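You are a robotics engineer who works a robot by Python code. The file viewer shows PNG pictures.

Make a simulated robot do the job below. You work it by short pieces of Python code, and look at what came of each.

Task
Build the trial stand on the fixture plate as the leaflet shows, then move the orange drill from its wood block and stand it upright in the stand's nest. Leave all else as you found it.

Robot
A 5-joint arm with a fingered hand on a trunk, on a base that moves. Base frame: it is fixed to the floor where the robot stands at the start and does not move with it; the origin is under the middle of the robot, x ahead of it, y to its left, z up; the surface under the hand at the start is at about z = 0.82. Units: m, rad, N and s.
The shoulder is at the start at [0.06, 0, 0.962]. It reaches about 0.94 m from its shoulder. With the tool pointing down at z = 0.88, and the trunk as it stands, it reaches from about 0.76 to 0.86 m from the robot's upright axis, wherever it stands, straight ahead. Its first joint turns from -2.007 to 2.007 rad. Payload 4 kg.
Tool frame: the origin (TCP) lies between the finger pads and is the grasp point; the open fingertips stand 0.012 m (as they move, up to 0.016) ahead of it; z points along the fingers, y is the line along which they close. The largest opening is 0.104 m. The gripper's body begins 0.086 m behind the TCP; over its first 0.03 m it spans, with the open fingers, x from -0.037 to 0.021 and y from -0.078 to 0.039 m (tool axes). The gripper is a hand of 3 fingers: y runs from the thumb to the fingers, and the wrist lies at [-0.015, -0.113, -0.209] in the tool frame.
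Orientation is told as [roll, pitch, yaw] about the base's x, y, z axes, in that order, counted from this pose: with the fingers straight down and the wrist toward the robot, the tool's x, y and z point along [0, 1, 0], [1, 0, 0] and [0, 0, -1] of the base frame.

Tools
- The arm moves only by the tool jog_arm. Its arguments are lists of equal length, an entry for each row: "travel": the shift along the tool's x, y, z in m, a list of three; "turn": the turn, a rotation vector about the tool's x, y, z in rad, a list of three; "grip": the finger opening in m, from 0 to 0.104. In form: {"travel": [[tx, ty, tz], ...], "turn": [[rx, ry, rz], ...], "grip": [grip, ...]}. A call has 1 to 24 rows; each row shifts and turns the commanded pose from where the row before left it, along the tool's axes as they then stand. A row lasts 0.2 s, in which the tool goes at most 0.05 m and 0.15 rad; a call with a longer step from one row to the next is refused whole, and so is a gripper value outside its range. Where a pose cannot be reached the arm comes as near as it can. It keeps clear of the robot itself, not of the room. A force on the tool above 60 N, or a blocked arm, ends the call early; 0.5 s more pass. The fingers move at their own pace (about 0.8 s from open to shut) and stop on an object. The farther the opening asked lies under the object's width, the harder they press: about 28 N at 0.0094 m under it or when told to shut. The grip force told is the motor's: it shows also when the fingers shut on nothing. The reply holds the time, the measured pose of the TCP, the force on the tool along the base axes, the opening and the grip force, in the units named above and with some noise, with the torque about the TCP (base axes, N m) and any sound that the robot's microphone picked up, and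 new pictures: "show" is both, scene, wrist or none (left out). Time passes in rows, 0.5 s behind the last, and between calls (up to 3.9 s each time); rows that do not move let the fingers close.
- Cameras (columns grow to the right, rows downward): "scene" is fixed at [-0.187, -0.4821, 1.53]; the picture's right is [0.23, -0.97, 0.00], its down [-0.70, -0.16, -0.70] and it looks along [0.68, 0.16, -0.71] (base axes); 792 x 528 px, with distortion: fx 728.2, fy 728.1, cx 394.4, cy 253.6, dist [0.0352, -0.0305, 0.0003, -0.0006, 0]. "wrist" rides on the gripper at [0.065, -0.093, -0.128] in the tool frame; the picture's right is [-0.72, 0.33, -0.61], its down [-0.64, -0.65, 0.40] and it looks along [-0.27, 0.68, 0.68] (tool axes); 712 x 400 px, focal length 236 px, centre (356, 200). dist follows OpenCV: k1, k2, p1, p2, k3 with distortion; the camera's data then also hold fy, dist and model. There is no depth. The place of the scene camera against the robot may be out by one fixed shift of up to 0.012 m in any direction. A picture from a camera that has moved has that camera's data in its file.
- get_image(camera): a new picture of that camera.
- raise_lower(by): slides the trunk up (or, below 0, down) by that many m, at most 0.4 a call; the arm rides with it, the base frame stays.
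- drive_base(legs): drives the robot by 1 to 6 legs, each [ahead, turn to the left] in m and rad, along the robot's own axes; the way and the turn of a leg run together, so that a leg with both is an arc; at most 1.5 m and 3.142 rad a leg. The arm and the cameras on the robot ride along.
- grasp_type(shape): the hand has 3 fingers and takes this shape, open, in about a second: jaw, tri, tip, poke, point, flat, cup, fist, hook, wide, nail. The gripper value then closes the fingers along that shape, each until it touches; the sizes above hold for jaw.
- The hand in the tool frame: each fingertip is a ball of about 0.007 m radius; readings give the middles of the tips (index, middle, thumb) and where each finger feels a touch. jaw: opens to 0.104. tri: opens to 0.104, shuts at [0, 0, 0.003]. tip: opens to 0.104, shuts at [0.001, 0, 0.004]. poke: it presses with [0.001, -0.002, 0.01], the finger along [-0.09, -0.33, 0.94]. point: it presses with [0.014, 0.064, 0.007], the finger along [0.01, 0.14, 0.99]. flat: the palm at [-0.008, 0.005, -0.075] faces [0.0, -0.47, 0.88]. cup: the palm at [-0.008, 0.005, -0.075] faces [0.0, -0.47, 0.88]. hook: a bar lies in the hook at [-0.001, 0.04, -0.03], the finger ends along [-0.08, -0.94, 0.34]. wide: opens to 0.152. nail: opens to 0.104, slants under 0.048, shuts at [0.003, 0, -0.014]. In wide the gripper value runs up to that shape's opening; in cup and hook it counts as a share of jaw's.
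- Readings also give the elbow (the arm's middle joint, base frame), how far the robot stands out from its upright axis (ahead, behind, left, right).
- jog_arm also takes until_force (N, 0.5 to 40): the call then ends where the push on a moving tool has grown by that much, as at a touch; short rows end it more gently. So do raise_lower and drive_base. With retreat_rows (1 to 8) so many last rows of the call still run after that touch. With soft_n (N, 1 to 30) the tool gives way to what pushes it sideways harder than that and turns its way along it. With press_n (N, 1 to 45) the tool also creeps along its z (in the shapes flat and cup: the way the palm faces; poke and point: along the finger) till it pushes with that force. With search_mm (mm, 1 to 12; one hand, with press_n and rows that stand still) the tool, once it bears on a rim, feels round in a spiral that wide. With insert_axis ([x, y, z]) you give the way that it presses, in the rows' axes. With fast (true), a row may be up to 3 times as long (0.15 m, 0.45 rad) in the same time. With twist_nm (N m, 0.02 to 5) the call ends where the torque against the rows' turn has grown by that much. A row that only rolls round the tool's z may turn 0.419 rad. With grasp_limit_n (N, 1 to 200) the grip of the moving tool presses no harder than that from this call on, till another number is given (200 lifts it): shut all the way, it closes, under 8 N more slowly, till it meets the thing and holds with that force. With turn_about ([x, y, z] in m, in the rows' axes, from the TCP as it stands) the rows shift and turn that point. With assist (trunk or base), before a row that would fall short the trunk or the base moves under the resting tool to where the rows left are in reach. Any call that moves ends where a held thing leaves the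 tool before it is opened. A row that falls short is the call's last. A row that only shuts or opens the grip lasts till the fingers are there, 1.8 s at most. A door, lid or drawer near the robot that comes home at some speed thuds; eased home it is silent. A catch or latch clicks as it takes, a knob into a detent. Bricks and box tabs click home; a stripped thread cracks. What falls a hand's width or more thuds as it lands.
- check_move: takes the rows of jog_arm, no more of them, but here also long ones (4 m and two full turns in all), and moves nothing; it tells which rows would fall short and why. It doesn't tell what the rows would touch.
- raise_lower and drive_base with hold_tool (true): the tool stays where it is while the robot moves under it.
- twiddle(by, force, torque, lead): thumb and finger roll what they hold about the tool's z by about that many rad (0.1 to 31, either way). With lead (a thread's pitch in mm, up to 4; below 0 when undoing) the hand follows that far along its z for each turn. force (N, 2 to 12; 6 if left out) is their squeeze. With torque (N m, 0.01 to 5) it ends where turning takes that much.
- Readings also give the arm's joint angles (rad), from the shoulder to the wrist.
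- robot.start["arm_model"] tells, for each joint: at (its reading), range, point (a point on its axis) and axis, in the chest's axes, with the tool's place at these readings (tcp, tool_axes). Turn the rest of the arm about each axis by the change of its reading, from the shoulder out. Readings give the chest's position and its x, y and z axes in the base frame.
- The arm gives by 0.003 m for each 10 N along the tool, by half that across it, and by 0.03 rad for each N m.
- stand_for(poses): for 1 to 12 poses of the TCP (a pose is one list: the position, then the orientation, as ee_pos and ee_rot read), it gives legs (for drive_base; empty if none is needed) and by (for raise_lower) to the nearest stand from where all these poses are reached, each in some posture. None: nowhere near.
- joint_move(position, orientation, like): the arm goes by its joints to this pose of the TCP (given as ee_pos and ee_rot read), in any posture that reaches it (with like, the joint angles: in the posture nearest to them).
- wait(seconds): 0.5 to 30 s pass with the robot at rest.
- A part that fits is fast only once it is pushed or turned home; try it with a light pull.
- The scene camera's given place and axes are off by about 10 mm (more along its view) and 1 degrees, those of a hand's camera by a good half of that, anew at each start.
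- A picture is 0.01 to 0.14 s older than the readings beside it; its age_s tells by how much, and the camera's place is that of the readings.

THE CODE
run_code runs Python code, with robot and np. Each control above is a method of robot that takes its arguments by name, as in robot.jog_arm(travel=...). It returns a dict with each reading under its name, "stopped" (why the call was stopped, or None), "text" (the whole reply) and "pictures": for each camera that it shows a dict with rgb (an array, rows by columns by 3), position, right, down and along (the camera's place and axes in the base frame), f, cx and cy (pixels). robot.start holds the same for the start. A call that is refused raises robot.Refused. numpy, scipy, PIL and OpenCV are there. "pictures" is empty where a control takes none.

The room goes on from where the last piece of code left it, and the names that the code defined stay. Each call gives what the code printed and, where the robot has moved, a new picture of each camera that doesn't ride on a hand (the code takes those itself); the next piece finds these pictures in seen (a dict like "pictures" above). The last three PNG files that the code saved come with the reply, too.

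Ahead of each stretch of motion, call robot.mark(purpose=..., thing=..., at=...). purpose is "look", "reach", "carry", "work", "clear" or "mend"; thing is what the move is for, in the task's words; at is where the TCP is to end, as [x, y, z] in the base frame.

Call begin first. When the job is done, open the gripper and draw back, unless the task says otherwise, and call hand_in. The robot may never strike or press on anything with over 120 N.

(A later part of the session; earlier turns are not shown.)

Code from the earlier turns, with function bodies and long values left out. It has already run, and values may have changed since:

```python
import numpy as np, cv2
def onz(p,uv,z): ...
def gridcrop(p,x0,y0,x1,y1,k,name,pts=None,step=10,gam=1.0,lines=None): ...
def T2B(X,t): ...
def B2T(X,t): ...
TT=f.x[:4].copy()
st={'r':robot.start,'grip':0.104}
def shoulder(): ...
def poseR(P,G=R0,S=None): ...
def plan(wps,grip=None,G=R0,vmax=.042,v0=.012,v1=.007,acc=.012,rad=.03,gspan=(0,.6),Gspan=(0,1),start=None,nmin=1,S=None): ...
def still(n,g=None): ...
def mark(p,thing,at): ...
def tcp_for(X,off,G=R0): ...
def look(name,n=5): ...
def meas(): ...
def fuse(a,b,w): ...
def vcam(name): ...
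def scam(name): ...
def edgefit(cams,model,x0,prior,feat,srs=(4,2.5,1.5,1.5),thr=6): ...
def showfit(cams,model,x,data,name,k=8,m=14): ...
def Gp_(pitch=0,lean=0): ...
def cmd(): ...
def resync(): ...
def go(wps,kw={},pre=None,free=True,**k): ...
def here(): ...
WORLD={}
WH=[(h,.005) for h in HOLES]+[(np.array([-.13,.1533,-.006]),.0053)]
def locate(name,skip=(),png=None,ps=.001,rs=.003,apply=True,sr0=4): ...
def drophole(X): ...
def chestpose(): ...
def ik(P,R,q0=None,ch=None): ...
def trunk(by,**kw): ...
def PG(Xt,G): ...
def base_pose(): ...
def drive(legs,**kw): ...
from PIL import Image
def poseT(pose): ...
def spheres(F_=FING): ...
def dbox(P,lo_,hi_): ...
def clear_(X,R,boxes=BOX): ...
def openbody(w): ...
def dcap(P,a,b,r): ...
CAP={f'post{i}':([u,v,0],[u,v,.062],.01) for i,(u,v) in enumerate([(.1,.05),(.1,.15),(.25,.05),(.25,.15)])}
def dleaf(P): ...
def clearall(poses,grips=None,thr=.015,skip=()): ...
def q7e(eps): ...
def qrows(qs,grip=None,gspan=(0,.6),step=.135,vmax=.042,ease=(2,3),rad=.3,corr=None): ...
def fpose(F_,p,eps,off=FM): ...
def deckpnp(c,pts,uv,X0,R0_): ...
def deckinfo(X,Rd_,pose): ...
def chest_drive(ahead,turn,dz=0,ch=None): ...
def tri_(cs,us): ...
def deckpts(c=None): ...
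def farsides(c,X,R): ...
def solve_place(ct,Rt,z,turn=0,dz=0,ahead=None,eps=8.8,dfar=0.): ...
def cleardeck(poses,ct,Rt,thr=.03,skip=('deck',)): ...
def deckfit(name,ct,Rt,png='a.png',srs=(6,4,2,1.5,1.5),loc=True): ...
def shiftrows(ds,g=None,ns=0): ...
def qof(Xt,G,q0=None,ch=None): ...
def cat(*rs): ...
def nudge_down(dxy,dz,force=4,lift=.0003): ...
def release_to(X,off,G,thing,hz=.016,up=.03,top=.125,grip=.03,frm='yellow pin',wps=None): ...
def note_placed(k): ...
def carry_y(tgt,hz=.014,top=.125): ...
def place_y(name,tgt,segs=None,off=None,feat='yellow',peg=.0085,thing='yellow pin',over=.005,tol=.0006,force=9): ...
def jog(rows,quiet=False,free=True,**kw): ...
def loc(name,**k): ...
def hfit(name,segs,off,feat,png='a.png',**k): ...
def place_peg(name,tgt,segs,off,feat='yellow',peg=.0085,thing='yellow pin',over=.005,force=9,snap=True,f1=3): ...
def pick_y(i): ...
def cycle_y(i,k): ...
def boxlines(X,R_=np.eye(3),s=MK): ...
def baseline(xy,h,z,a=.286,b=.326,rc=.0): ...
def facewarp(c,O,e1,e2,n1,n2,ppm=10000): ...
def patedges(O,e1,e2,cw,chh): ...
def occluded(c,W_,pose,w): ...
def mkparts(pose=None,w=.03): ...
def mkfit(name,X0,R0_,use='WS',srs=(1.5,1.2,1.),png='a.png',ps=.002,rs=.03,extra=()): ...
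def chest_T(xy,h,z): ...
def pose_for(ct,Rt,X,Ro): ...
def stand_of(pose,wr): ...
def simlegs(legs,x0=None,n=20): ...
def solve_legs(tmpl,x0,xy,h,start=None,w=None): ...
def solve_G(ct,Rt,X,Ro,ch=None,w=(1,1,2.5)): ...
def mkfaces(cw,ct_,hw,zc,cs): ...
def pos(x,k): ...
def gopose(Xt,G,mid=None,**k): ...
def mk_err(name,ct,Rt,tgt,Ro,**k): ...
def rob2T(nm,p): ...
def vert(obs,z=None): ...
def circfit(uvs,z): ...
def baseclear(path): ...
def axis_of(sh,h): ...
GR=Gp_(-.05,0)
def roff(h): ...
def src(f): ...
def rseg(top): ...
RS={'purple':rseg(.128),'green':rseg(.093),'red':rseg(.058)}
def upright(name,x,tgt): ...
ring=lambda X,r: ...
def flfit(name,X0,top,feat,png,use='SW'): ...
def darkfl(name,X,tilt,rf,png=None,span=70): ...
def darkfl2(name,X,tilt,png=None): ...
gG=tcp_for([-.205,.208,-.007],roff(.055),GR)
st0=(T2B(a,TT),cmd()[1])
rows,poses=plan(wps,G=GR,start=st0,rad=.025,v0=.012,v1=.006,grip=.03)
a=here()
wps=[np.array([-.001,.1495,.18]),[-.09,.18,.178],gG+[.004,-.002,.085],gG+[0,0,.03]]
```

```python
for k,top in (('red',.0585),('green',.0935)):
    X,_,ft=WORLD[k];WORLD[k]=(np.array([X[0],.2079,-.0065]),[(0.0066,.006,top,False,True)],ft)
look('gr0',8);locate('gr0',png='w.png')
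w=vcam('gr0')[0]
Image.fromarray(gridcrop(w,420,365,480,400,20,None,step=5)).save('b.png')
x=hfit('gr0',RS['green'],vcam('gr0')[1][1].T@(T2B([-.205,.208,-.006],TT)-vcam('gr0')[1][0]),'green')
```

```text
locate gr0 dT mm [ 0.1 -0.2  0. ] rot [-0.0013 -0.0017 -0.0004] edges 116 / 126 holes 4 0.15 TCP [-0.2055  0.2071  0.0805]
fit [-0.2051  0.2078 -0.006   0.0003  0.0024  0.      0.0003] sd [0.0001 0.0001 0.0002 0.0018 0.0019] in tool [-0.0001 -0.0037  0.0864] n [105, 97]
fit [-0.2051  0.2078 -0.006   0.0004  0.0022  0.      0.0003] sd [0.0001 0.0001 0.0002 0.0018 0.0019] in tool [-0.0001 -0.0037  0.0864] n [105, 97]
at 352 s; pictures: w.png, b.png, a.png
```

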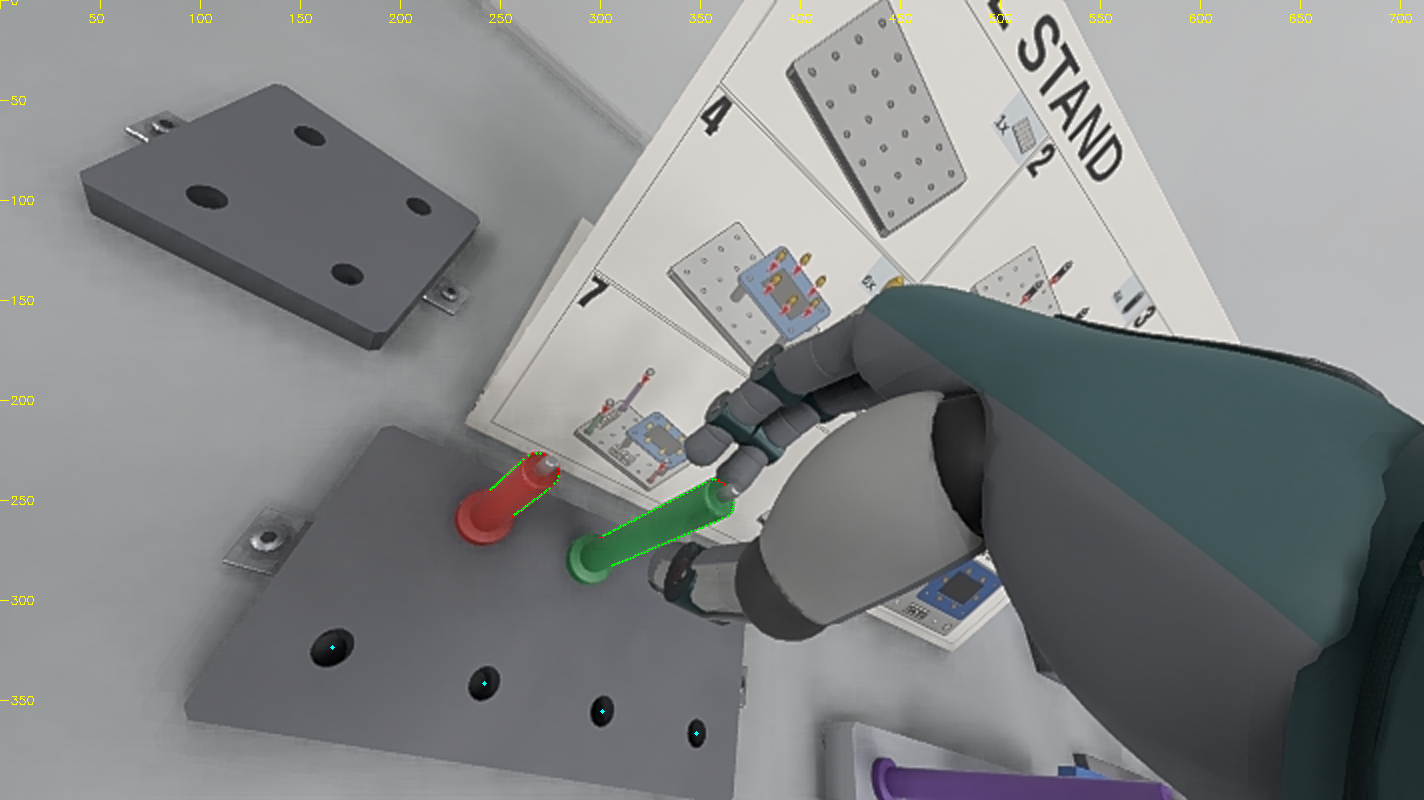

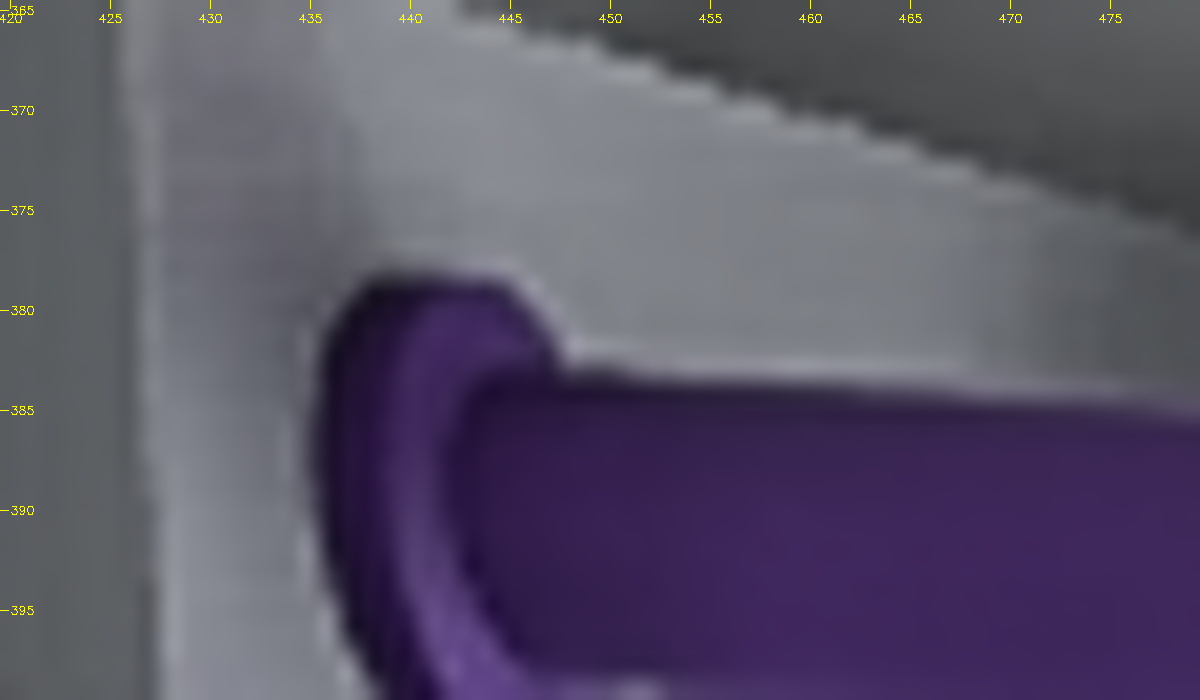

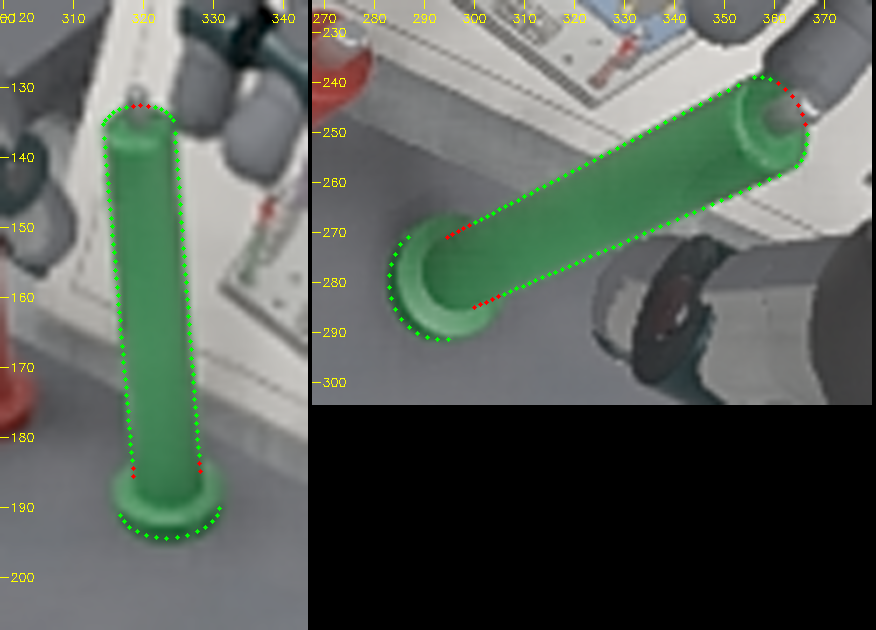

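```python
gG=tcp_for(x[:3],roff(.054)+[-.0003,0,0],GR);print(gG)
rows,poses=plan([gG],G=GR,start=cmd(),v0=.012,v1=.005)
print(clearall(poses,rows['grip'],.015))
r=jog(rows)
r=jog(cat(still(1,.016),still(1,0.0)),free=False,grasp_limit_n=10)
WORLD.pop('green');CAP.pop('green')
WORLD['purple']=(np.array([0,.1504,.001]),[(0.0066,.006,.1285,False,True)],'purple')
loc('gr1',apply=False)
x=hfit('gr1',RS['green'],roff(.054),'green')
P,R=vcam('gr1')[1];offR=R.T@(T2B(x[:3],TT)-P);print(offR)
tgt=np.array([0,0,0.]);hov=tcp_for(tgt+[0,0,.024],offR,GR);a=here();print(a,hov)
wps=[a+[0,0,.055],[-.1,.075,a[2]+.058],hov+[-.005,0,.022],hov]
rows,poses=plan(wps,G=GR,start=cmd(),rad=.02,v0=.006,v1=.006,acc=.008)
print(len(rows['grip']),clearall(poses,[.011]*len(poses),.03))
for p,R_ in poses: print(B2T(p+R_@offR,TT))
```

```text
[-0.2055  0.2072  0.051 ]
{'i-green': (9.0, 0), 'm-green': (9.1, 0), 't-green': (8.2, 1)}
t 353.1 stop None T [-0.2059  0.2071  0.0502] tilt [ 0.001 -0.049] F [0.6, -0.1, -0.4] w 0.0289 0.1
    meas-plan [-0.5 -0.2 -1.2] [ 0.001 -0.    -0.   ]
t 354.8 stop None T [-0.206   0.207   0.0496] tilt [ 0.001 -0.049] F [0.2, -0.7, -0.1] w 0.0061 10.1
    mean force: [0.17, 0.0, 0.3]
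    touch: [[0.0041, 0.0035, 0.0045], [-0.0064, 0.0066, 0.0038], [0.0001, -0.0058, 0.0037]]
    meas-plan [-0.2 -0.1 -0.8] [ 0.001 -0.    -0.   ]
locate gr1 dT mm [-0.6 -0.3  1.7] rot [-0.0025 -0.0002 -0.0011] edges 80 / 89 holes 4 0.13 TCP [-0.2066  0.2068  0.0513]
fit [-0.2047  0.2076 -0.006  -0.0094 -0.0111 -0.      0.0006] sd [0.0001 0.0001 0.0002 0.0019 0.002 ] in tool [-0.0016 -0.0016  0.0573] n [99, 69]
fit [-0.2047  0.2076 -0.006  -0.0096 -0.0114 -0.      0.0006] sd [0.0001 0.0001 0.0002 0.0018 0.0019] in tool [-0.0016 -0.0016  0.0573] n [99, 69]
[-0.0016 -0.0016  0.0573]
[-0.2058  0.2071  0.0504] [-0.002   0.0001  0.0813]
14 {}
[-0.2039  0.208   0.0001]
[-0.2039  0.208   0.0149]
[-0.203   0.2068  0.0374]
[-0.1867  0.1865  0.0486]
[-0.1627  0.1564  0.0493]
[-0.1366  0.1237  0.05  ]
[-0.1105  0.091   0.0508]
[-0.0832  0.0634  0.0503]
[-0.0572  0.0423  0.0489]
[-0.0356  0.0248  0.0477]
[-0.0182  0.0107  0.0466]
[-0.0062  0.0022  0.0394]
[-0.0014  0.0001  0.0296]
[-0.    -0.     0.024]
at 355 s; pictures: scene, a.png
```

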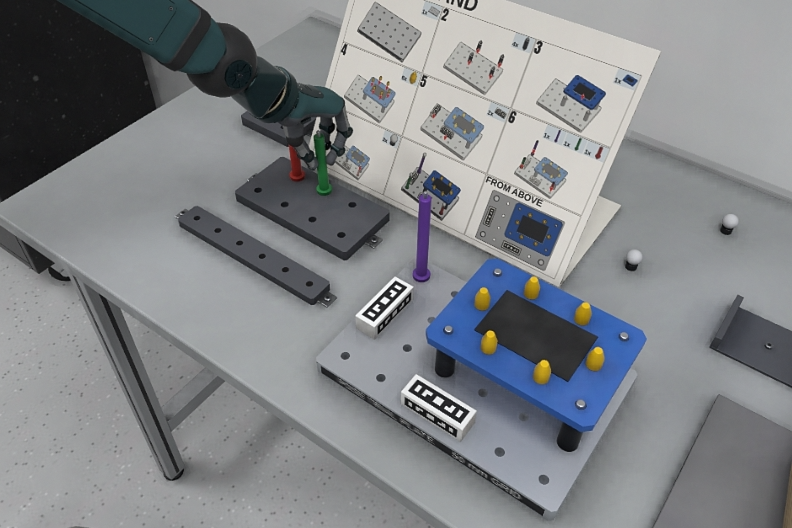

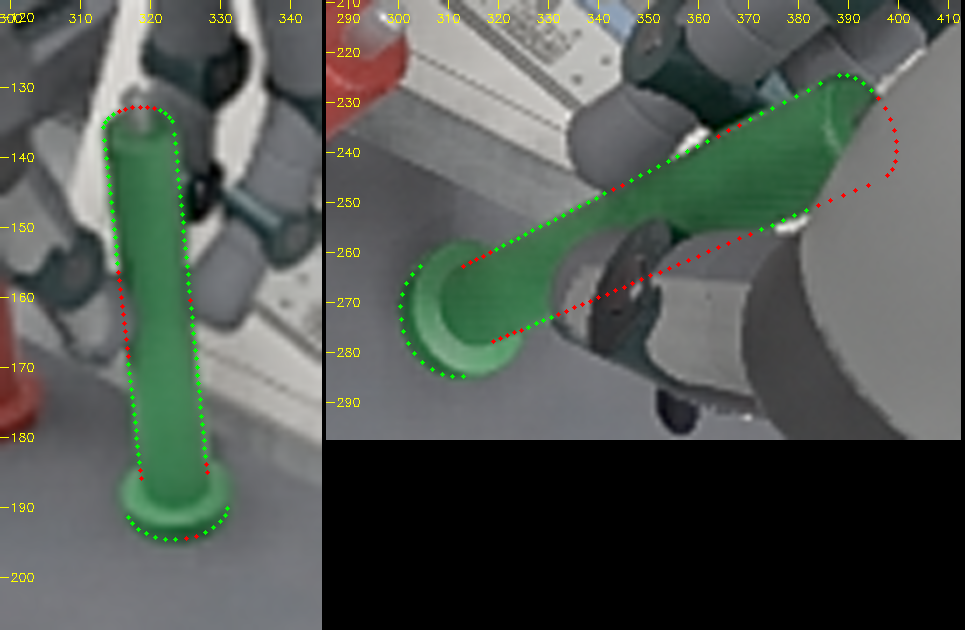

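```python
Gu,offR,pp=upright('gr1',x,tgt);print(pp)
hov=tcp_for(tgt+[0,0,.023],offR,Gu)
mark('carry','green rod',tcp_for(tgt,offR,Gu))
wps=[a+[0,0,.055],[-.1,.075,a[2]+.058],hov+[-.005,0,.022],hov]
r=go(wps,G=Gu,Gspan=(.2,.9),rad=.02,v0=.006,v1=.006,acc=.008)
WH.append((np.array([-.205,.208,-.0068]),.0053))
loc('gr2',png='w.png');x=hfit('gr2',RS['green'],offR,'green')
```

```text
[-0.0375  0.0059]
t 358.1 stop None T [-0.0004  0.0004  0.079 ] tilt [ 0.006 -0.039] F [0.2, -0.4, -1.2] w 0.006 10.4
    touch: [[0.0053, 0.0051, 0.0047], [-0.0053, 0.0069, 0.0038], [0.0001, -0.0054, 0.0029]]
    meas-plan [ 1.1 -0.  -1.6] [-0.001 -0.001 -0.001]
locate gr2 dT mm [-0.5 -0.2  0.4] rot [-0.0001 -0.0016  0.0002] edges 211 / 232 holes 7 0.18 TCP [-0.0009  0.0002  0.0794]
fit [ 0.0003 -0.0011  0.0217  0.0234  0.0281 -0.0002  0.0019] sd [0.0001 0.0001 0.0002 0.0021 0.0019] in tool [-0.0022 -0.0025  0.0576] n [89, 61]
fit [ 0.0003 -0.0011  0.0217  0.0231  0.0283 -0.0002  0.0019] sd [0.0001 0.0001 0.0002 0.0021 0.002 ] in tool [-0.0022 -0.0025  0.0576] n [89, 60]
at 358 s; pictures: scene, w.png, a.png
```

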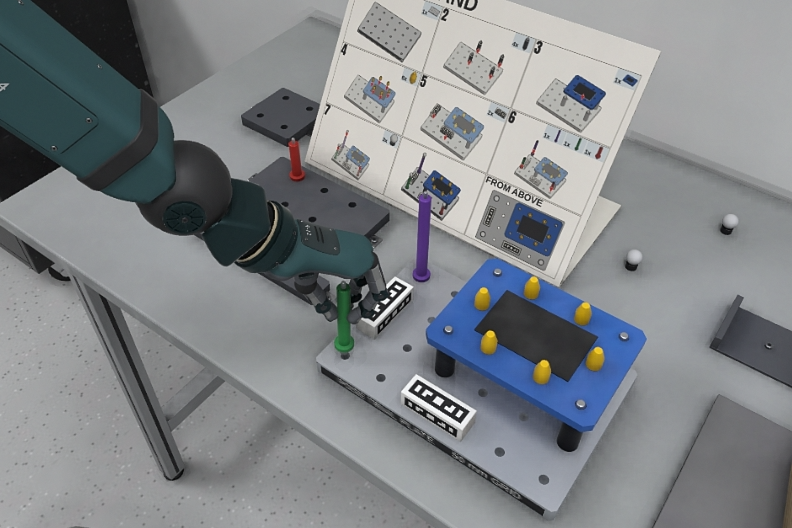

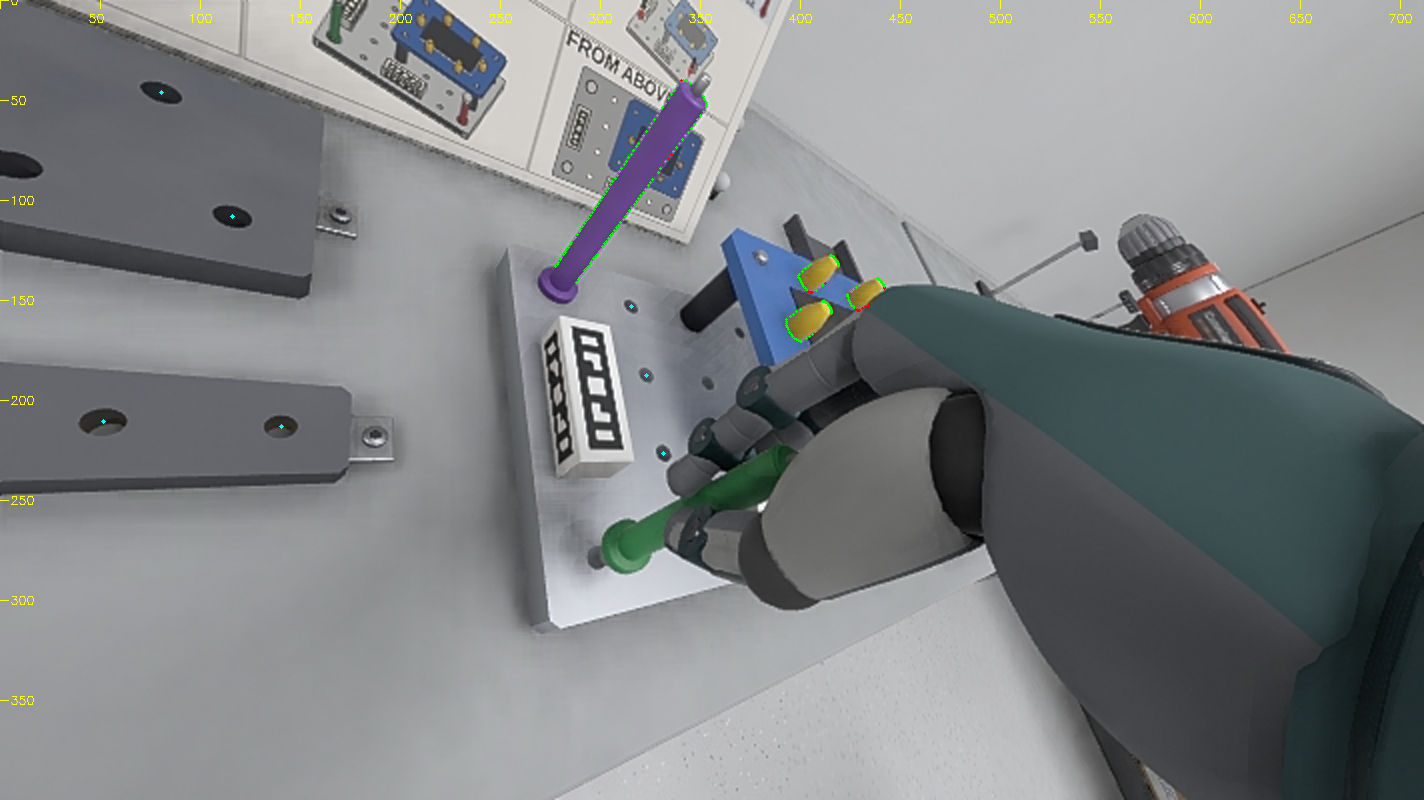

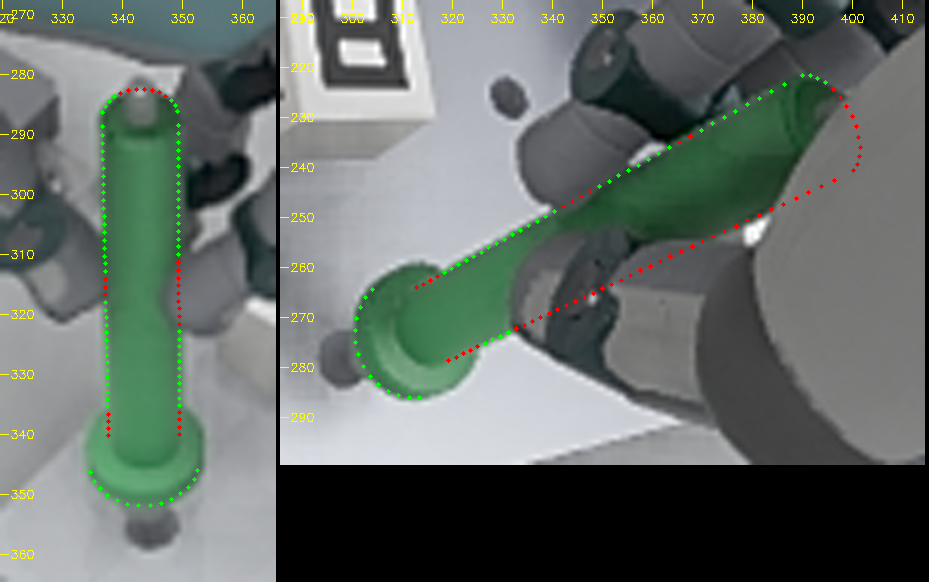

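```python
def rod_in(nm,name,x,tgt,h0=.0175):
    Gu,off,pp=upright(nm,x,tgt);print(pp,off)
    hov=tcp_for(tgt+[0,0,h0],off,Gu)
    r=go([hov],G=Gu,v0=.004,v1=.004,nmin=2)
    loc(nm+'a');x=hfit(nm+'a',RS[name],off,name)
    d=tgt-(x[:3]-np.array([x[3],x[4],0])*.008);h=x[2]
    if np.linalg.norm(d[:2])>.002: return x,off
    mark('work',name+' rod',here()+[d[0],d[1],-h])
    zs=np.linspace(0,-h-.002,8)[1:]
    r=jog(shiftrows([[d[0],d[1],z] for z in zs]),free=False,until_force=3.5)
    print([l for l in r['text'].split('\n') if 'heard' in l])
    loc(nm+'b',apply=False);x=hfit(nm+'b',RS[name],off,name)
    return x,off
x,offR=rod_in('gr2','green',x,tgt)
```

```text
[-0.076   0.0089] [-0.0022 -0.0025  0.0576]
t 359.7 stop None T [-0.0019  0.0014  0.0753] tilt [ 0.009 -0.078] F [0.3, 0.2, -0.4] w 0.006 10.5
    touch: [[0.0048, 0.0056, 0.0044], [-0.0062, 0.0066, 0.0044], [0.0005, -0.0051, 0.0038]]
    meas-plan [0.7 2.  0.1] [-0.002 -0.001  0.002]
locate gr2a dT mm [-0.5 -0.7  0.6] rot [ 0.0003 -0.0004 -0.0007] edges 216 / 231 holes 5 0.23 TCP [-0.0024  0.0007  0.0759]
fit [ 0.0003  0.0011  0.018   0.001  -0.0023 -0.0001  0.0021] sd [0.0001 0.0001 0.0002 0.0019 0.0015] in tool [-0.0023 -0.0024  0.0578] n [87, 65]
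fit [ 0.0003  0.0011  0.0181  0.0009 -0.0023 -0.0001  0.0021] sd [0.0001 0.0001 0.0002 0.0019 0.0015] in tool [-0.0023 -0.0024  0.0578] n [87, 65]
t 361.1 stop stopped in row 4: the force on the tool changed by as much as was asked; the commanded pose now lies on the row's line, as far along as the tool got T [-0.0029  0.0004  0.0705] tilt [ 0.009 -0.078] F [0.5, -0.3, 0.2] w 0.0073 9.7
    touch: [[0.0036, 0.0045, 0.0035], [-0.0065, 0.0068, 0.0031], [0.0005, -0.0049, 0.0031]]
    stopped in row 4: the force on the tool changed by as much as was asked; the commanded pose now lies on the row's line, as far along as the tool got
    meas-plan [-0.2  0.8 14.7] [-0.001 -0.001  0.002]
[]
locate gr2b dT mm [-0.5 -1.   0.4] rot [ 0.0011  0.0002 -0.0009] edges 215 / 233 holes 6 0.19 TCP [-0.0034 -0.0006  0.0709]
fit [-0.0015  0.001   0.0131  0.0123 -0.0312 -0.0002  0.0022] sd [0.0001 0.0001 0.0002 0.002  0.0016] in tool [-0.0009 -0.0019  0.0578] n [89, 61]
fit [-0.0015  0.001   0.0131  0.0125 -0.0312 -0.0002  0.0022] sd [0.0001 0.0001 0.0002 0.002  0.0016] in tool [-0.0009 -0.0019  0.0578] n [90, 61]
at 361 s; pictures: scene, a.png
```

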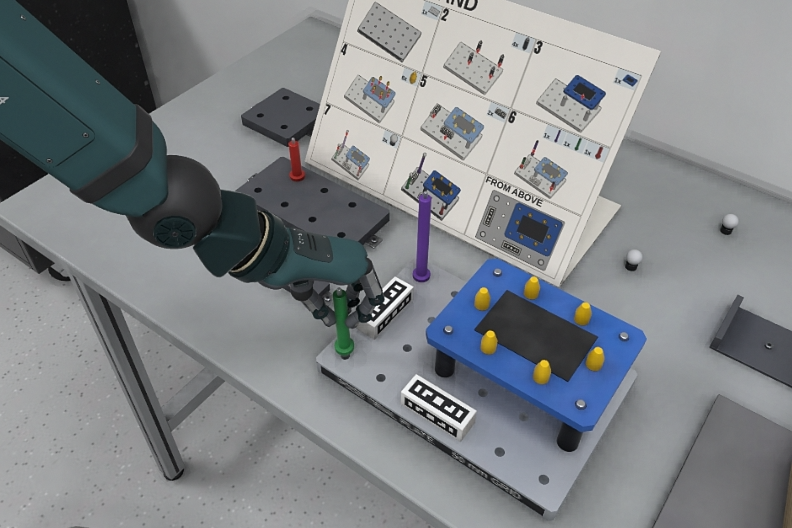

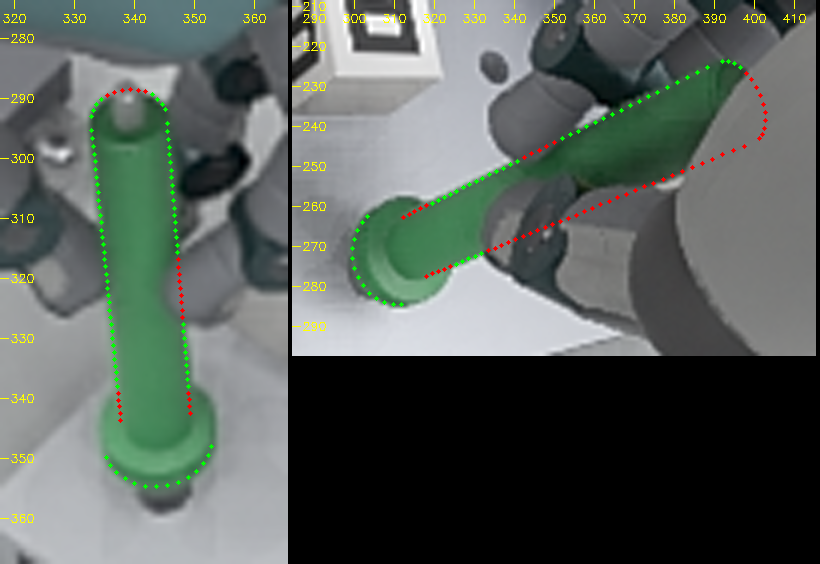

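```python
r=jog(shiftrows([[0,0,.002],[.0011,-.0005,.0025]]),free=False)
loc('gr3');x=hfit('gr3',RS['green'],offR,'green')
print('tip',x[:3]-np.array([x[3],x[4],1])*.014)
```

```text
t 361.8 stop None T [-0.002  -0.0008  0.072 ] tilt [ 0.008 -0.08 ] F [0.2, 0.3, -1.0] w 0.0073 10.1
    touch: [[0.0036, 0.0039, 0.0023], [-0.0068, 0.008, 0.0039], [-0.0005, -0.0051, 0.0033]]
    meas-plan [-0.2 -0.7 -1. ] [-0.002 -0.    -0.   ]
locate gr3 dT mm [-0.5 -1.1  0.4] rot [ 0.0015  0.0007 -0.0001] edges 217 / 234 holes 6 0.2 TCP [-0.0025 -0.0019  0.0724]
fit [-0.0005 -0.0004  0.0145  0.0138 -0.0284 -0.0002  0.0022] sd [0.0001 0.0001 0.0002 0.002  0.0016] in tool [-0.0009 -0.002   0.0579] n [89, 60]
fit [-0.0005 -0.0004  0.0145  0.0139 -0.0286 -0.0002  0.0022] sd [0.0001 0.0001 0.0002 0.002  0.0016] in tool [-0.0009 -0.002   0.0579] n [89, 60]
tip [-0.0007  0.      0.0005]
at 362 s; pictures: scene, a.png
```

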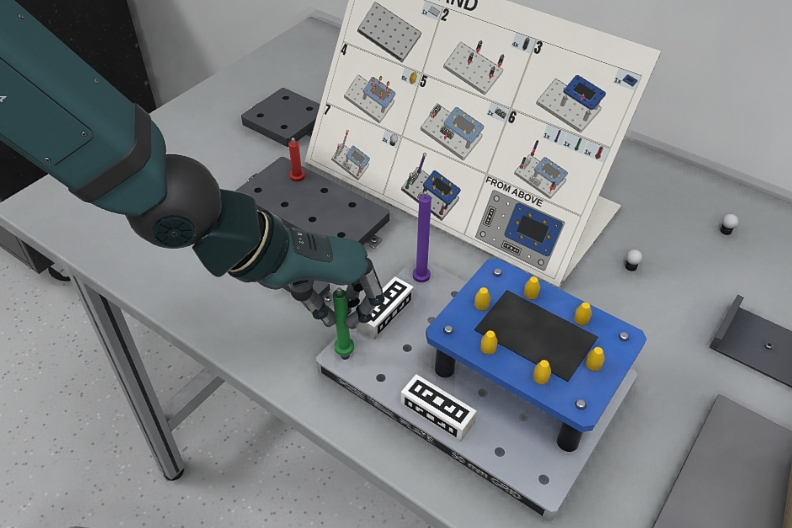

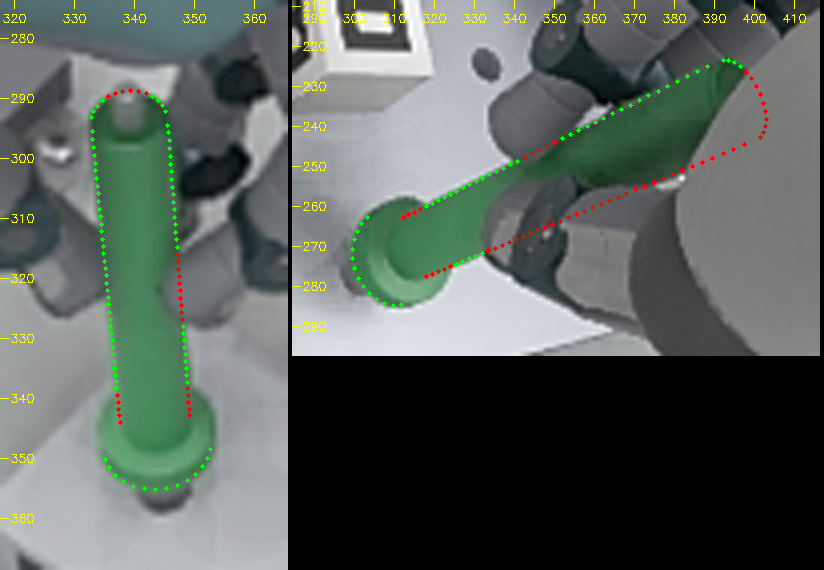

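```python
ds=[[.0005,0,-.0005],[.0005,0,-.003],[.0005,0,-.006],[.0002,.0007,-.009],[0,.0015,-.012],[0,.0017,-.0145],[0,.0017,-.017],[0,.0017,-.019]]
r=jog(shiftrows(ds),free=False,until_force=4)
print([l for l in r['text'].split('\n') if 'heard' in l])
loc('gr4',apply=False);x=hfit('gr4',RS['green'],offR,'green')
darkfl2('gr4',x[:3]-[0,0,.001],x[3:5],'b.png')
```

```text
t 364.1 stop stopped in row 8: the force on the tool changed by as much as was asked; the commanded pose now lies on the row's line, as far along as the tool got T [-0.0018  0.0019  0.057 ] tilt [ 0.009 -0.08 ] F [0.0, -0.6, 2.6] w 0.0056 10.4
    touch: [[0.0042, 0.0039, 0.0044], [-0.0073, 0.0072, 0.0041], [-0.0006, -0.005, 0.0031]]
    stopped in row 8: the force on the tool changed by as much as was asked; the commanded pose now lies on the row's line, as far along as the tool got
    meas-plan [0.7 2.1 3.6] [-0.001 -0.001 -0.001]
[]
locate gr4 dT mm [-0.5 -1.5  0.2] rot [0.0008 0.0002 0.    ] edges 213 / 229 holes 5 0.22 TCP [-0.0023  0.0004  0.0572]
fit [ 0.0002  0.      0.0004  0.0049  0.002  -0.0001  0.001 ] sd [0.0001 0.0001 0.0002 0.002  0.0016] in tool [-0.0027 -0.0031  0.0567] n [90, 64]
fit [ 0.0002  0.      0.0005  0.005   0.002  -0.0001  0.0009] sd [0.0001 0.0001 0.0002 0.002  0.0016] in tool [-0.0027 -0.0031  0.0567] n [90, 64]
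gr4 [ 0.04 10.89  5.02  0.27  0.24] [0.22 0.1  0.58 0.06 0.06]
at 364 s; pictures: scene, a.png, b.png
```

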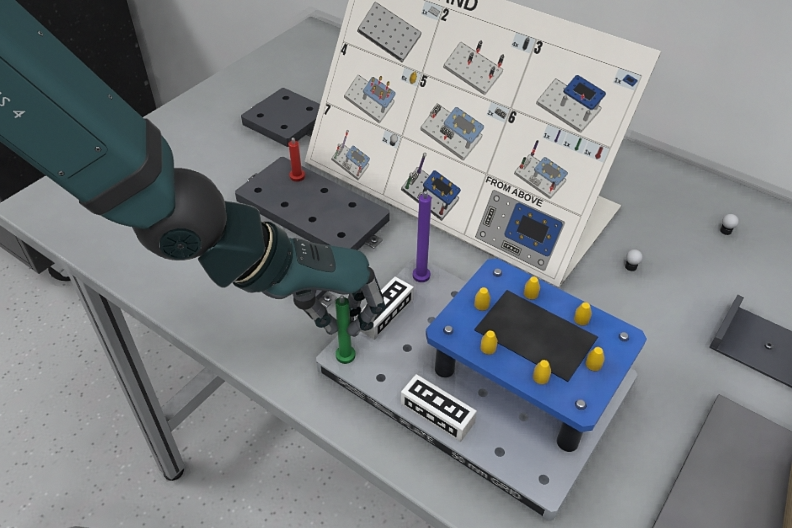

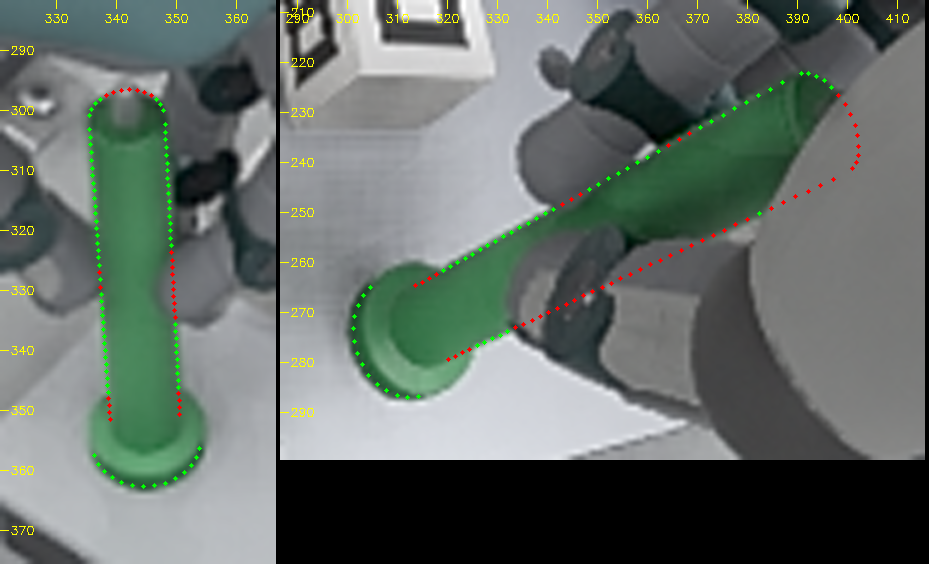

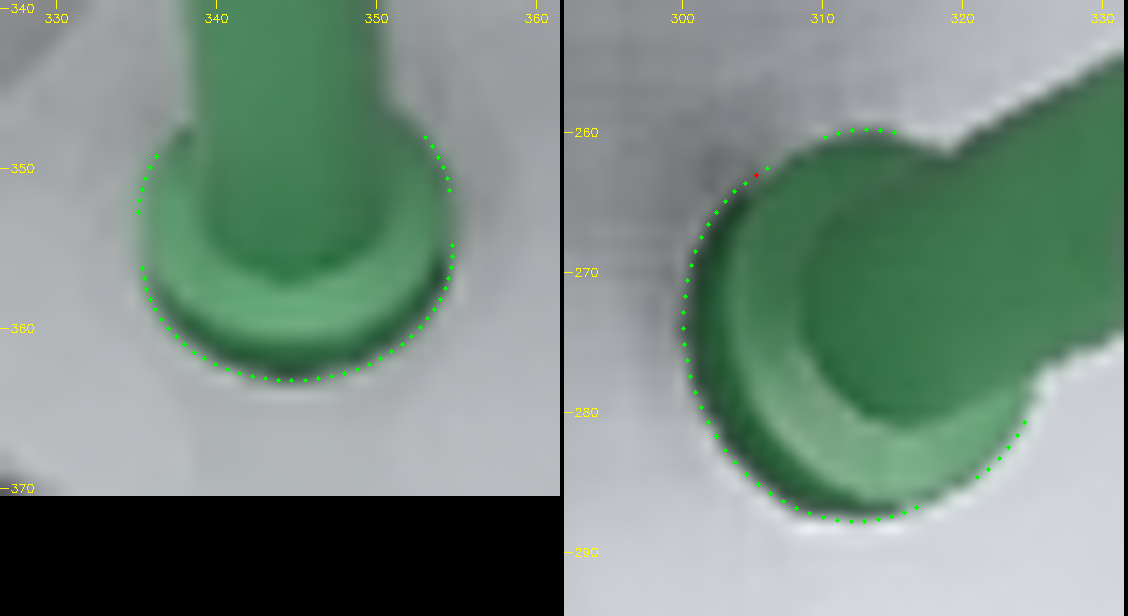

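```python
c=scam('gr4')
print([onz(c,np.array(p),.070) for p in ((580,425.5),(594,424.5),(646,339),(640,331))])
Image.fromarray(gridcrop(c,545,385,625,455,12,None,step=10,lines=None)).save('a.png')
def ddeck(W_,ch=.006):
    d=np.abs(W_[:,:2]-[.1753,.1005]);e=np.c_[d[:,0]-.095,d[:,1]-.070,((d[:,0]-.095)+(d[:,1]-.07)+ch)/np.sqrt(2)].max(1)
    z=np.abs(W_[:,2]-.065)-.005;return np.hypot(np.maximum(e,0),np.maximum(z,0))+np.minimum(np.maximum(e,z),0)
for h in (.044,.048,.052):
  for pit,le in ((-.05,0),(-.075,0),(-.05,.08),(-.05,-.08)):
    G=Gp_(pit,le);off=np.array([0,.0005,.003])+poseR(T2B([.25,0,.05],TT),G).T@np.array([0,0,-h]);g=tcp_for([.25,0,0],off,G);X,R=poseT(PG(g,G))
    print(h,pit,le,g,[{k:round(float((ddeck(X+P@R.T)-r).min()*1000),1) for k,(P,r) in openbody(w).items() if k in('i','m','p1','p2','c')} for w in (.008,.024)])
print(qof(g,GR))
```

```text
[array([0.2603, 0.03  , 0.07  ]), array([0.2703, 0.0387, 0.07  ]), array([0.2702, 0.162 , 0.07  ]), array([0.2611, 0.1682, 0.07  ])]
0.044 -0.05 0 [ 0.2495 -0.0004  0.047 ] [{'i': 2.8, 'm': 17.2, 'p1': 42.9, 'p2': 48.7, 'c': 81.3}, {'i': 0.1, 'm': 18.3, 'p1': 42.9, 'p2': 48.7, 'c': 81.3}]
0.044 -0.075 0 [ 0.2494 -0.0004  0.047 ] [{'i': 3.4, 'm': 17.2, 'p1': 43.5, 'p2': 49.6, 'c': 79.3}, {'i': 0.7, 'm': 18.2, 'p1': 43.5, 'p2': 49.6, 'c': 79.3}]
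0.044 -0.05 0.08 [ 0.2495 -0.0005  0.047 ] [{'i': 6.4, 'm': 20.5, 'p1': 45.5, 'p2': 52.0, 'c': 85.4}, {'i': 4.3, 'm': 21.8, 'p1': 45.5, 'p2': 52.0, 'c': 85.4}]
0.044 -0.05 -0.08 [ 0.2493 -0.0002  0.047 ] [{'i': -0.3, 'm': 13.8, 'p1': 40.7, 'p2': 46.0, 'c': 77.1}, {'i': -3.2, 'm': 14.3, 'p1': 40.7, 'p2': 46.0, 'c': 77.1}]
0.048 -0.05 0 [ 0.2495 -0.0004  0.051 ] [{'i': 4.0, 'm': 16.9, 'p1': 46.8, 'p2': 52.1, 'c': 85.2}, {'i': 1.2, 'm': 17.9, 'p1': 46.8, 'p2': 52.1, 'c': 85.2}]
0.048 -0.075 0 [ 0.2494 -0.0004  0.051 ] [{'i': 4.5, 'm': 17.0, 'p1': 47.3, 'p2': 53.0, 'c': 83.1}, {'i': 1.6, 'm': 17.8, 'p1': 47.3, 'p2': 53.0, 'c': 83.1}]
0.048 -0.05 0.08 [ 0.2495 -0.0005  0.051 ] [{'i': 7.2, 'm': 20.2, 'p1': 49.2, 'p2': 55.2, 'c': 89.3}, {'i': 4.6, 'm': 20.8, 'p1': 49.2, 'p2': 55.2, 'c': 89.3}]
0.048 -0.05 -0.08 [ 0.2493 -0.0002  0.051 ] [{'i': 1.2, 'm': 13.6, 'p1': 44.6, 'p2': 49.6, 'c': 80.8}, {'i': -2.0, 'm': 14.2, 'p1': 44.6, 'p2': 49.6, 'c': 80.8}]
0.052 -0.05 0 [ 0.2495 -0.0004  0.055 ] [{'i': 5.2, 'm': 16.9, 'p1': 50.7, 'p2': 55.6, 'c': 89.0}, {'i': 2.1, 'm': 17.4, 'p1': 50.7, 'p2': 55.6, 'c': 89.0}]
0.052 -0.075 0 [ 0.2494 -0.0004  0.055 ] [{'i': 5.6, 'm': 17.0, 'p1': 51.2, 'p2': 56.4, 'c': 86.9}, {'i': 2.6, 'm': 17.4, 'p1': 51.2, 'p2': 56.4, 'c': 86.9}]
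0.052 -0.05 0.08 [ 0.2495 -0.0005  0.055 ] [{'i': 8.0, 'm': 20.2, 'p1': 53.0, 'p2': 58.4, 'c': 93.2}, {'i': 5.3, 'm': 20.2, 'p1': 53.0, 'p2': 58.4, 'c': 93.2}]
0.052 -0.05 -0.08 [ 0.2493 -0.0002  0.055 ] [{'i': 2.7, 'm': 13.6, 'p1': 48.5, 'p2': 53.3, 'c': 84.6}, {'i': -0.7, 'm': 14.2, 'p1': 48.5, 'p2': 53.3, 'c': 84.6}]
Traceback (most recent call last):
  File "code193", line 11, in <module>
    print(qof(g,GR))
          ~~~^^^^^^
  File "code114", line 13, in qof
    q,e=ik(*PG(Xt,G),[1.4,.7,0,2,0,.45,0] if q0 is None else q0,ch);assert e<5e-4,(e,q);return q
                                                                           ^^^^^^
AssertionError: (np.float64(0.007592461101427251), array([1.9548, 0.9239, 0.    , 1.3053, 0.    , 0.2167, 0.0012]))
at 364 s; pictures: a.png
```

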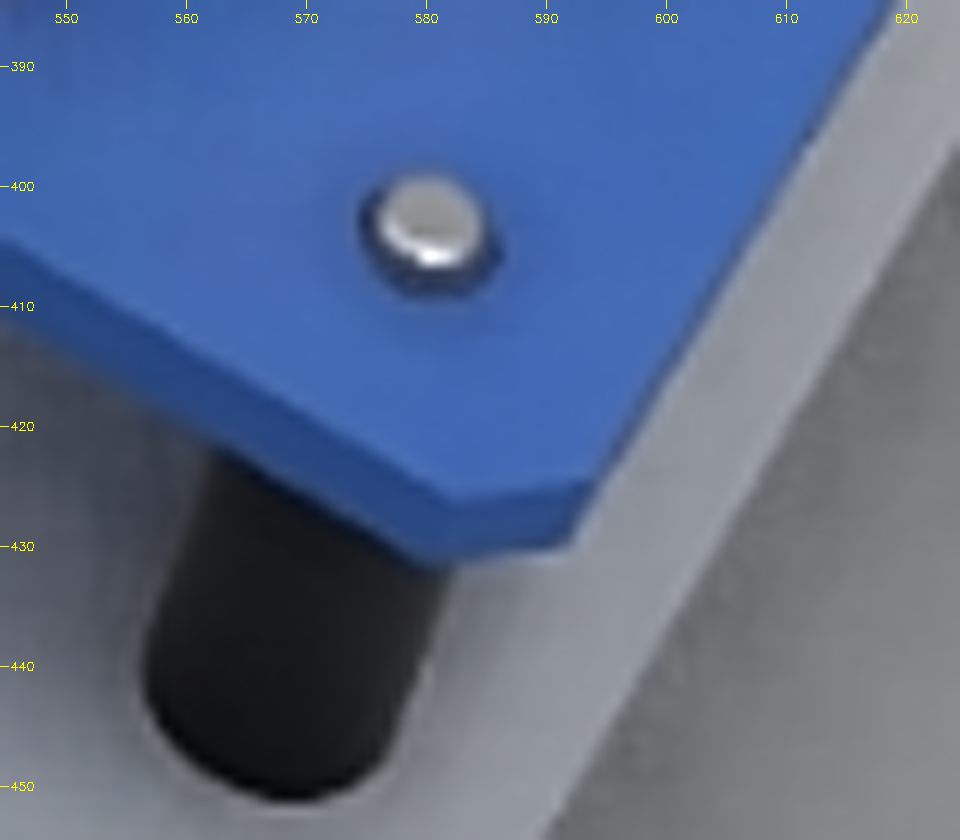

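```python
for le in (0,.04,.08,.12,.16,-.08):
    G=Gp_(-.065,le);h=.05;off=np.array([0,.0005,.003])+poseR(T2B([.25,0,.05],TT),G).T@np.array([0,0,-h]);g=tcp_for([.25,0,0],off,G);X,R=poseT(PG(g,G))
    q,e=ik(*PG(g,G),[1.8,.9,0,1.3,0,.2,0],chestpose())
    print(le,q.round(3),round(e,4),[{k:round(float((ddeck(X+P@R.T,.008)-r).min()*1000),1) for k,(P,r) in openbody(w).items() if k in('i',)} for w in (.008,.024)])
print(shoulder(),base_pose())
```

```text
0 [1.955 0.922 0.    1.322 0.    0.187 0.001] 0.0078 [{'i': 4.9}, {'i': 1.9}]
0.04 [1.955 0.921 0.    1.327 0.    0.182 0.063] 0.0101 [{'i': 6.3}, {'i': 3.5}]
0.08 [1.955 0.919 0.    1.334 0.    0.174 0.124] 0.0123 [{'i': 7.8}, {'i': 5.3}]
0.12 [1.955 0.916 0.    1.344 0.    0.161 0.186] 0.0144 [{'i': 9.3}, {'i': 7.1}]
0.16 [1.955 0.913 0.    1.357 0.    0.146 0.246] 0.0164 [{'i': 10.8}, {'i': 8.7}]
-0.08 [ 1.955  0.922  0.     1.319  0.     0.185 -0.122] 0.003 [{'i': 2.3}, {'i': -1.0}]
[0.0271 0.1683 1.1142] (array([-0.2904, -0.4475]), np.float64(56.453373664353194))
at 364 s; pictures: none, as the robot has not moved
```

```python
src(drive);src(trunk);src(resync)
CAP['green']=([0,0,0],[0,0,.096],.0068);drophole([0,0,0])
GRr=Gp_(-.07,.03)
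def roff2(h,G,X): return np.array([-.0003,.0005,.003])+poseR(T2B(X,TT),G).T@np.array([0,0,-h])
XR=np.array([-.2548,.2079,-.007]);gRd=tcp_for(XR,roff2(.052,GRr,XR),GRr);print(gRd)
a=here()
wps=[a+[0,0,.085],[-.13,.11,.135],gRd+[.006,-.006,.06],gRd+[0,0,.014]]
rows,poses=plan(wps,G=GRr,start=cmd(),rad=.025,v0=.012,v1=.006,grip=.03)
print(len(poses),clearall(poses,[.03]*len(poses),.02))
for p,R_ in poses: print(B2T(p,TT))
```

```text
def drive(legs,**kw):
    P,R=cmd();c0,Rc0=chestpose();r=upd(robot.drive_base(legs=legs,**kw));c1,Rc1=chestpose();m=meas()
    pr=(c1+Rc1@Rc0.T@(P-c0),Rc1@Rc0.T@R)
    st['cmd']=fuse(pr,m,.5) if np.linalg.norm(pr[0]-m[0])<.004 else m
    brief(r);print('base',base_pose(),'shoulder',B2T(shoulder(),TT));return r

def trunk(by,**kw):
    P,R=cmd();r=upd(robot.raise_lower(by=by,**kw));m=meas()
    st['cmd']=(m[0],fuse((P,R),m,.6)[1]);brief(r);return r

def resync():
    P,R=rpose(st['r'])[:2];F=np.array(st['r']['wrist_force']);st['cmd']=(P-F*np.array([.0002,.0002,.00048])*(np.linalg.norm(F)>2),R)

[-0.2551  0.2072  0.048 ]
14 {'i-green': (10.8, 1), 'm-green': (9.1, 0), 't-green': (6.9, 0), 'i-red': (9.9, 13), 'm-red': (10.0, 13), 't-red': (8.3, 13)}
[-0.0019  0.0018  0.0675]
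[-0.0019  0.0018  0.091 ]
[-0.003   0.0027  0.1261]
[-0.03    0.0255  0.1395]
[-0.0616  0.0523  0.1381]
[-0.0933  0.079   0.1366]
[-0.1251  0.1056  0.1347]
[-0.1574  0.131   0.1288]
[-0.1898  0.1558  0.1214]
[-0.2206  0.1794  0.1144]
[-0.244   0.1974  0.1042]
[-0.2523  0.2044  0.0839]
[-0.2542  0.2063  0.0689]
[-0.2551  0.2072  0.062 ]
at 364 s; pictures: none, as the robot has not moved
```

```python
mark('clear','green rod',a+[0,0,.075])
r=jog(still(1,.03),free=False);st['cmd']=fuse(cmd(),meas(),.3)
mark('reach','red rod',gRd)
wps[0]=np.array([-.0019,.0015,.144])
r=go(wps,G=GRr,rad=.025,v0=.012,v1=.006,grip=.03)
WORLD['green']=(np.array([0.0002,0.0001,.0005]),[(0.0066,.006,.0938,False,True)],'green')
loc('rd0',png='w.png')
P,R=vcam('rd0')[1];x=hfit('rd0',RS['red'],R.T@(T2B([-.255,.208,-.006],TT)-P),'red')
```

```text
t 365.2 stop None T [-0.0013  0.0015  0.0553] tilt [ 0.009 -0.078] F [-0.4, 0.4, 1.1] w 0.0314 0.1
    mean force: [0.11, 0.08, 1.26]
    meas-plan [ 0.6 -0.4 -0.4] [ 0.002  0.001 -0.   ]
t 368.4 stop None T [-0.2558  0.2076  0.0617] tilt [ 0.032 -0.067] F [-0.5, 0.8, 0.2] w 0.0315 0.2
    meas-plan [-1.   0.5 -0.4] [0.004 0.002 0.   ]
locate rd0 dT mm [-0.4 -0.5  0.4] rot [-0.0022  0.0012 -0.001 ] edges 39 / 44 holes 4 0.11 TCP [-0.2562  0.2071  0.0621]
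fit [-0.2552  0.2078 -0.0058  0.0048  0.0004  0.0001  0.0002] sd [0.0001 0.0001 0.0002 0.0032 0.0037] in tool [-0.0028 -0.0037  0.0678] n [71, 61]
fit [-0.2552  0.2079 -0.0058  0.0047 -0.      0.0001  0.0002] sd [0.0001 0.0001 0.0002 0.0032 0.0037] in tool [-0.0028 -0.0036  0.0677] n [71, 61]
at 368 s; pictures: scene, w.png, a.png
```

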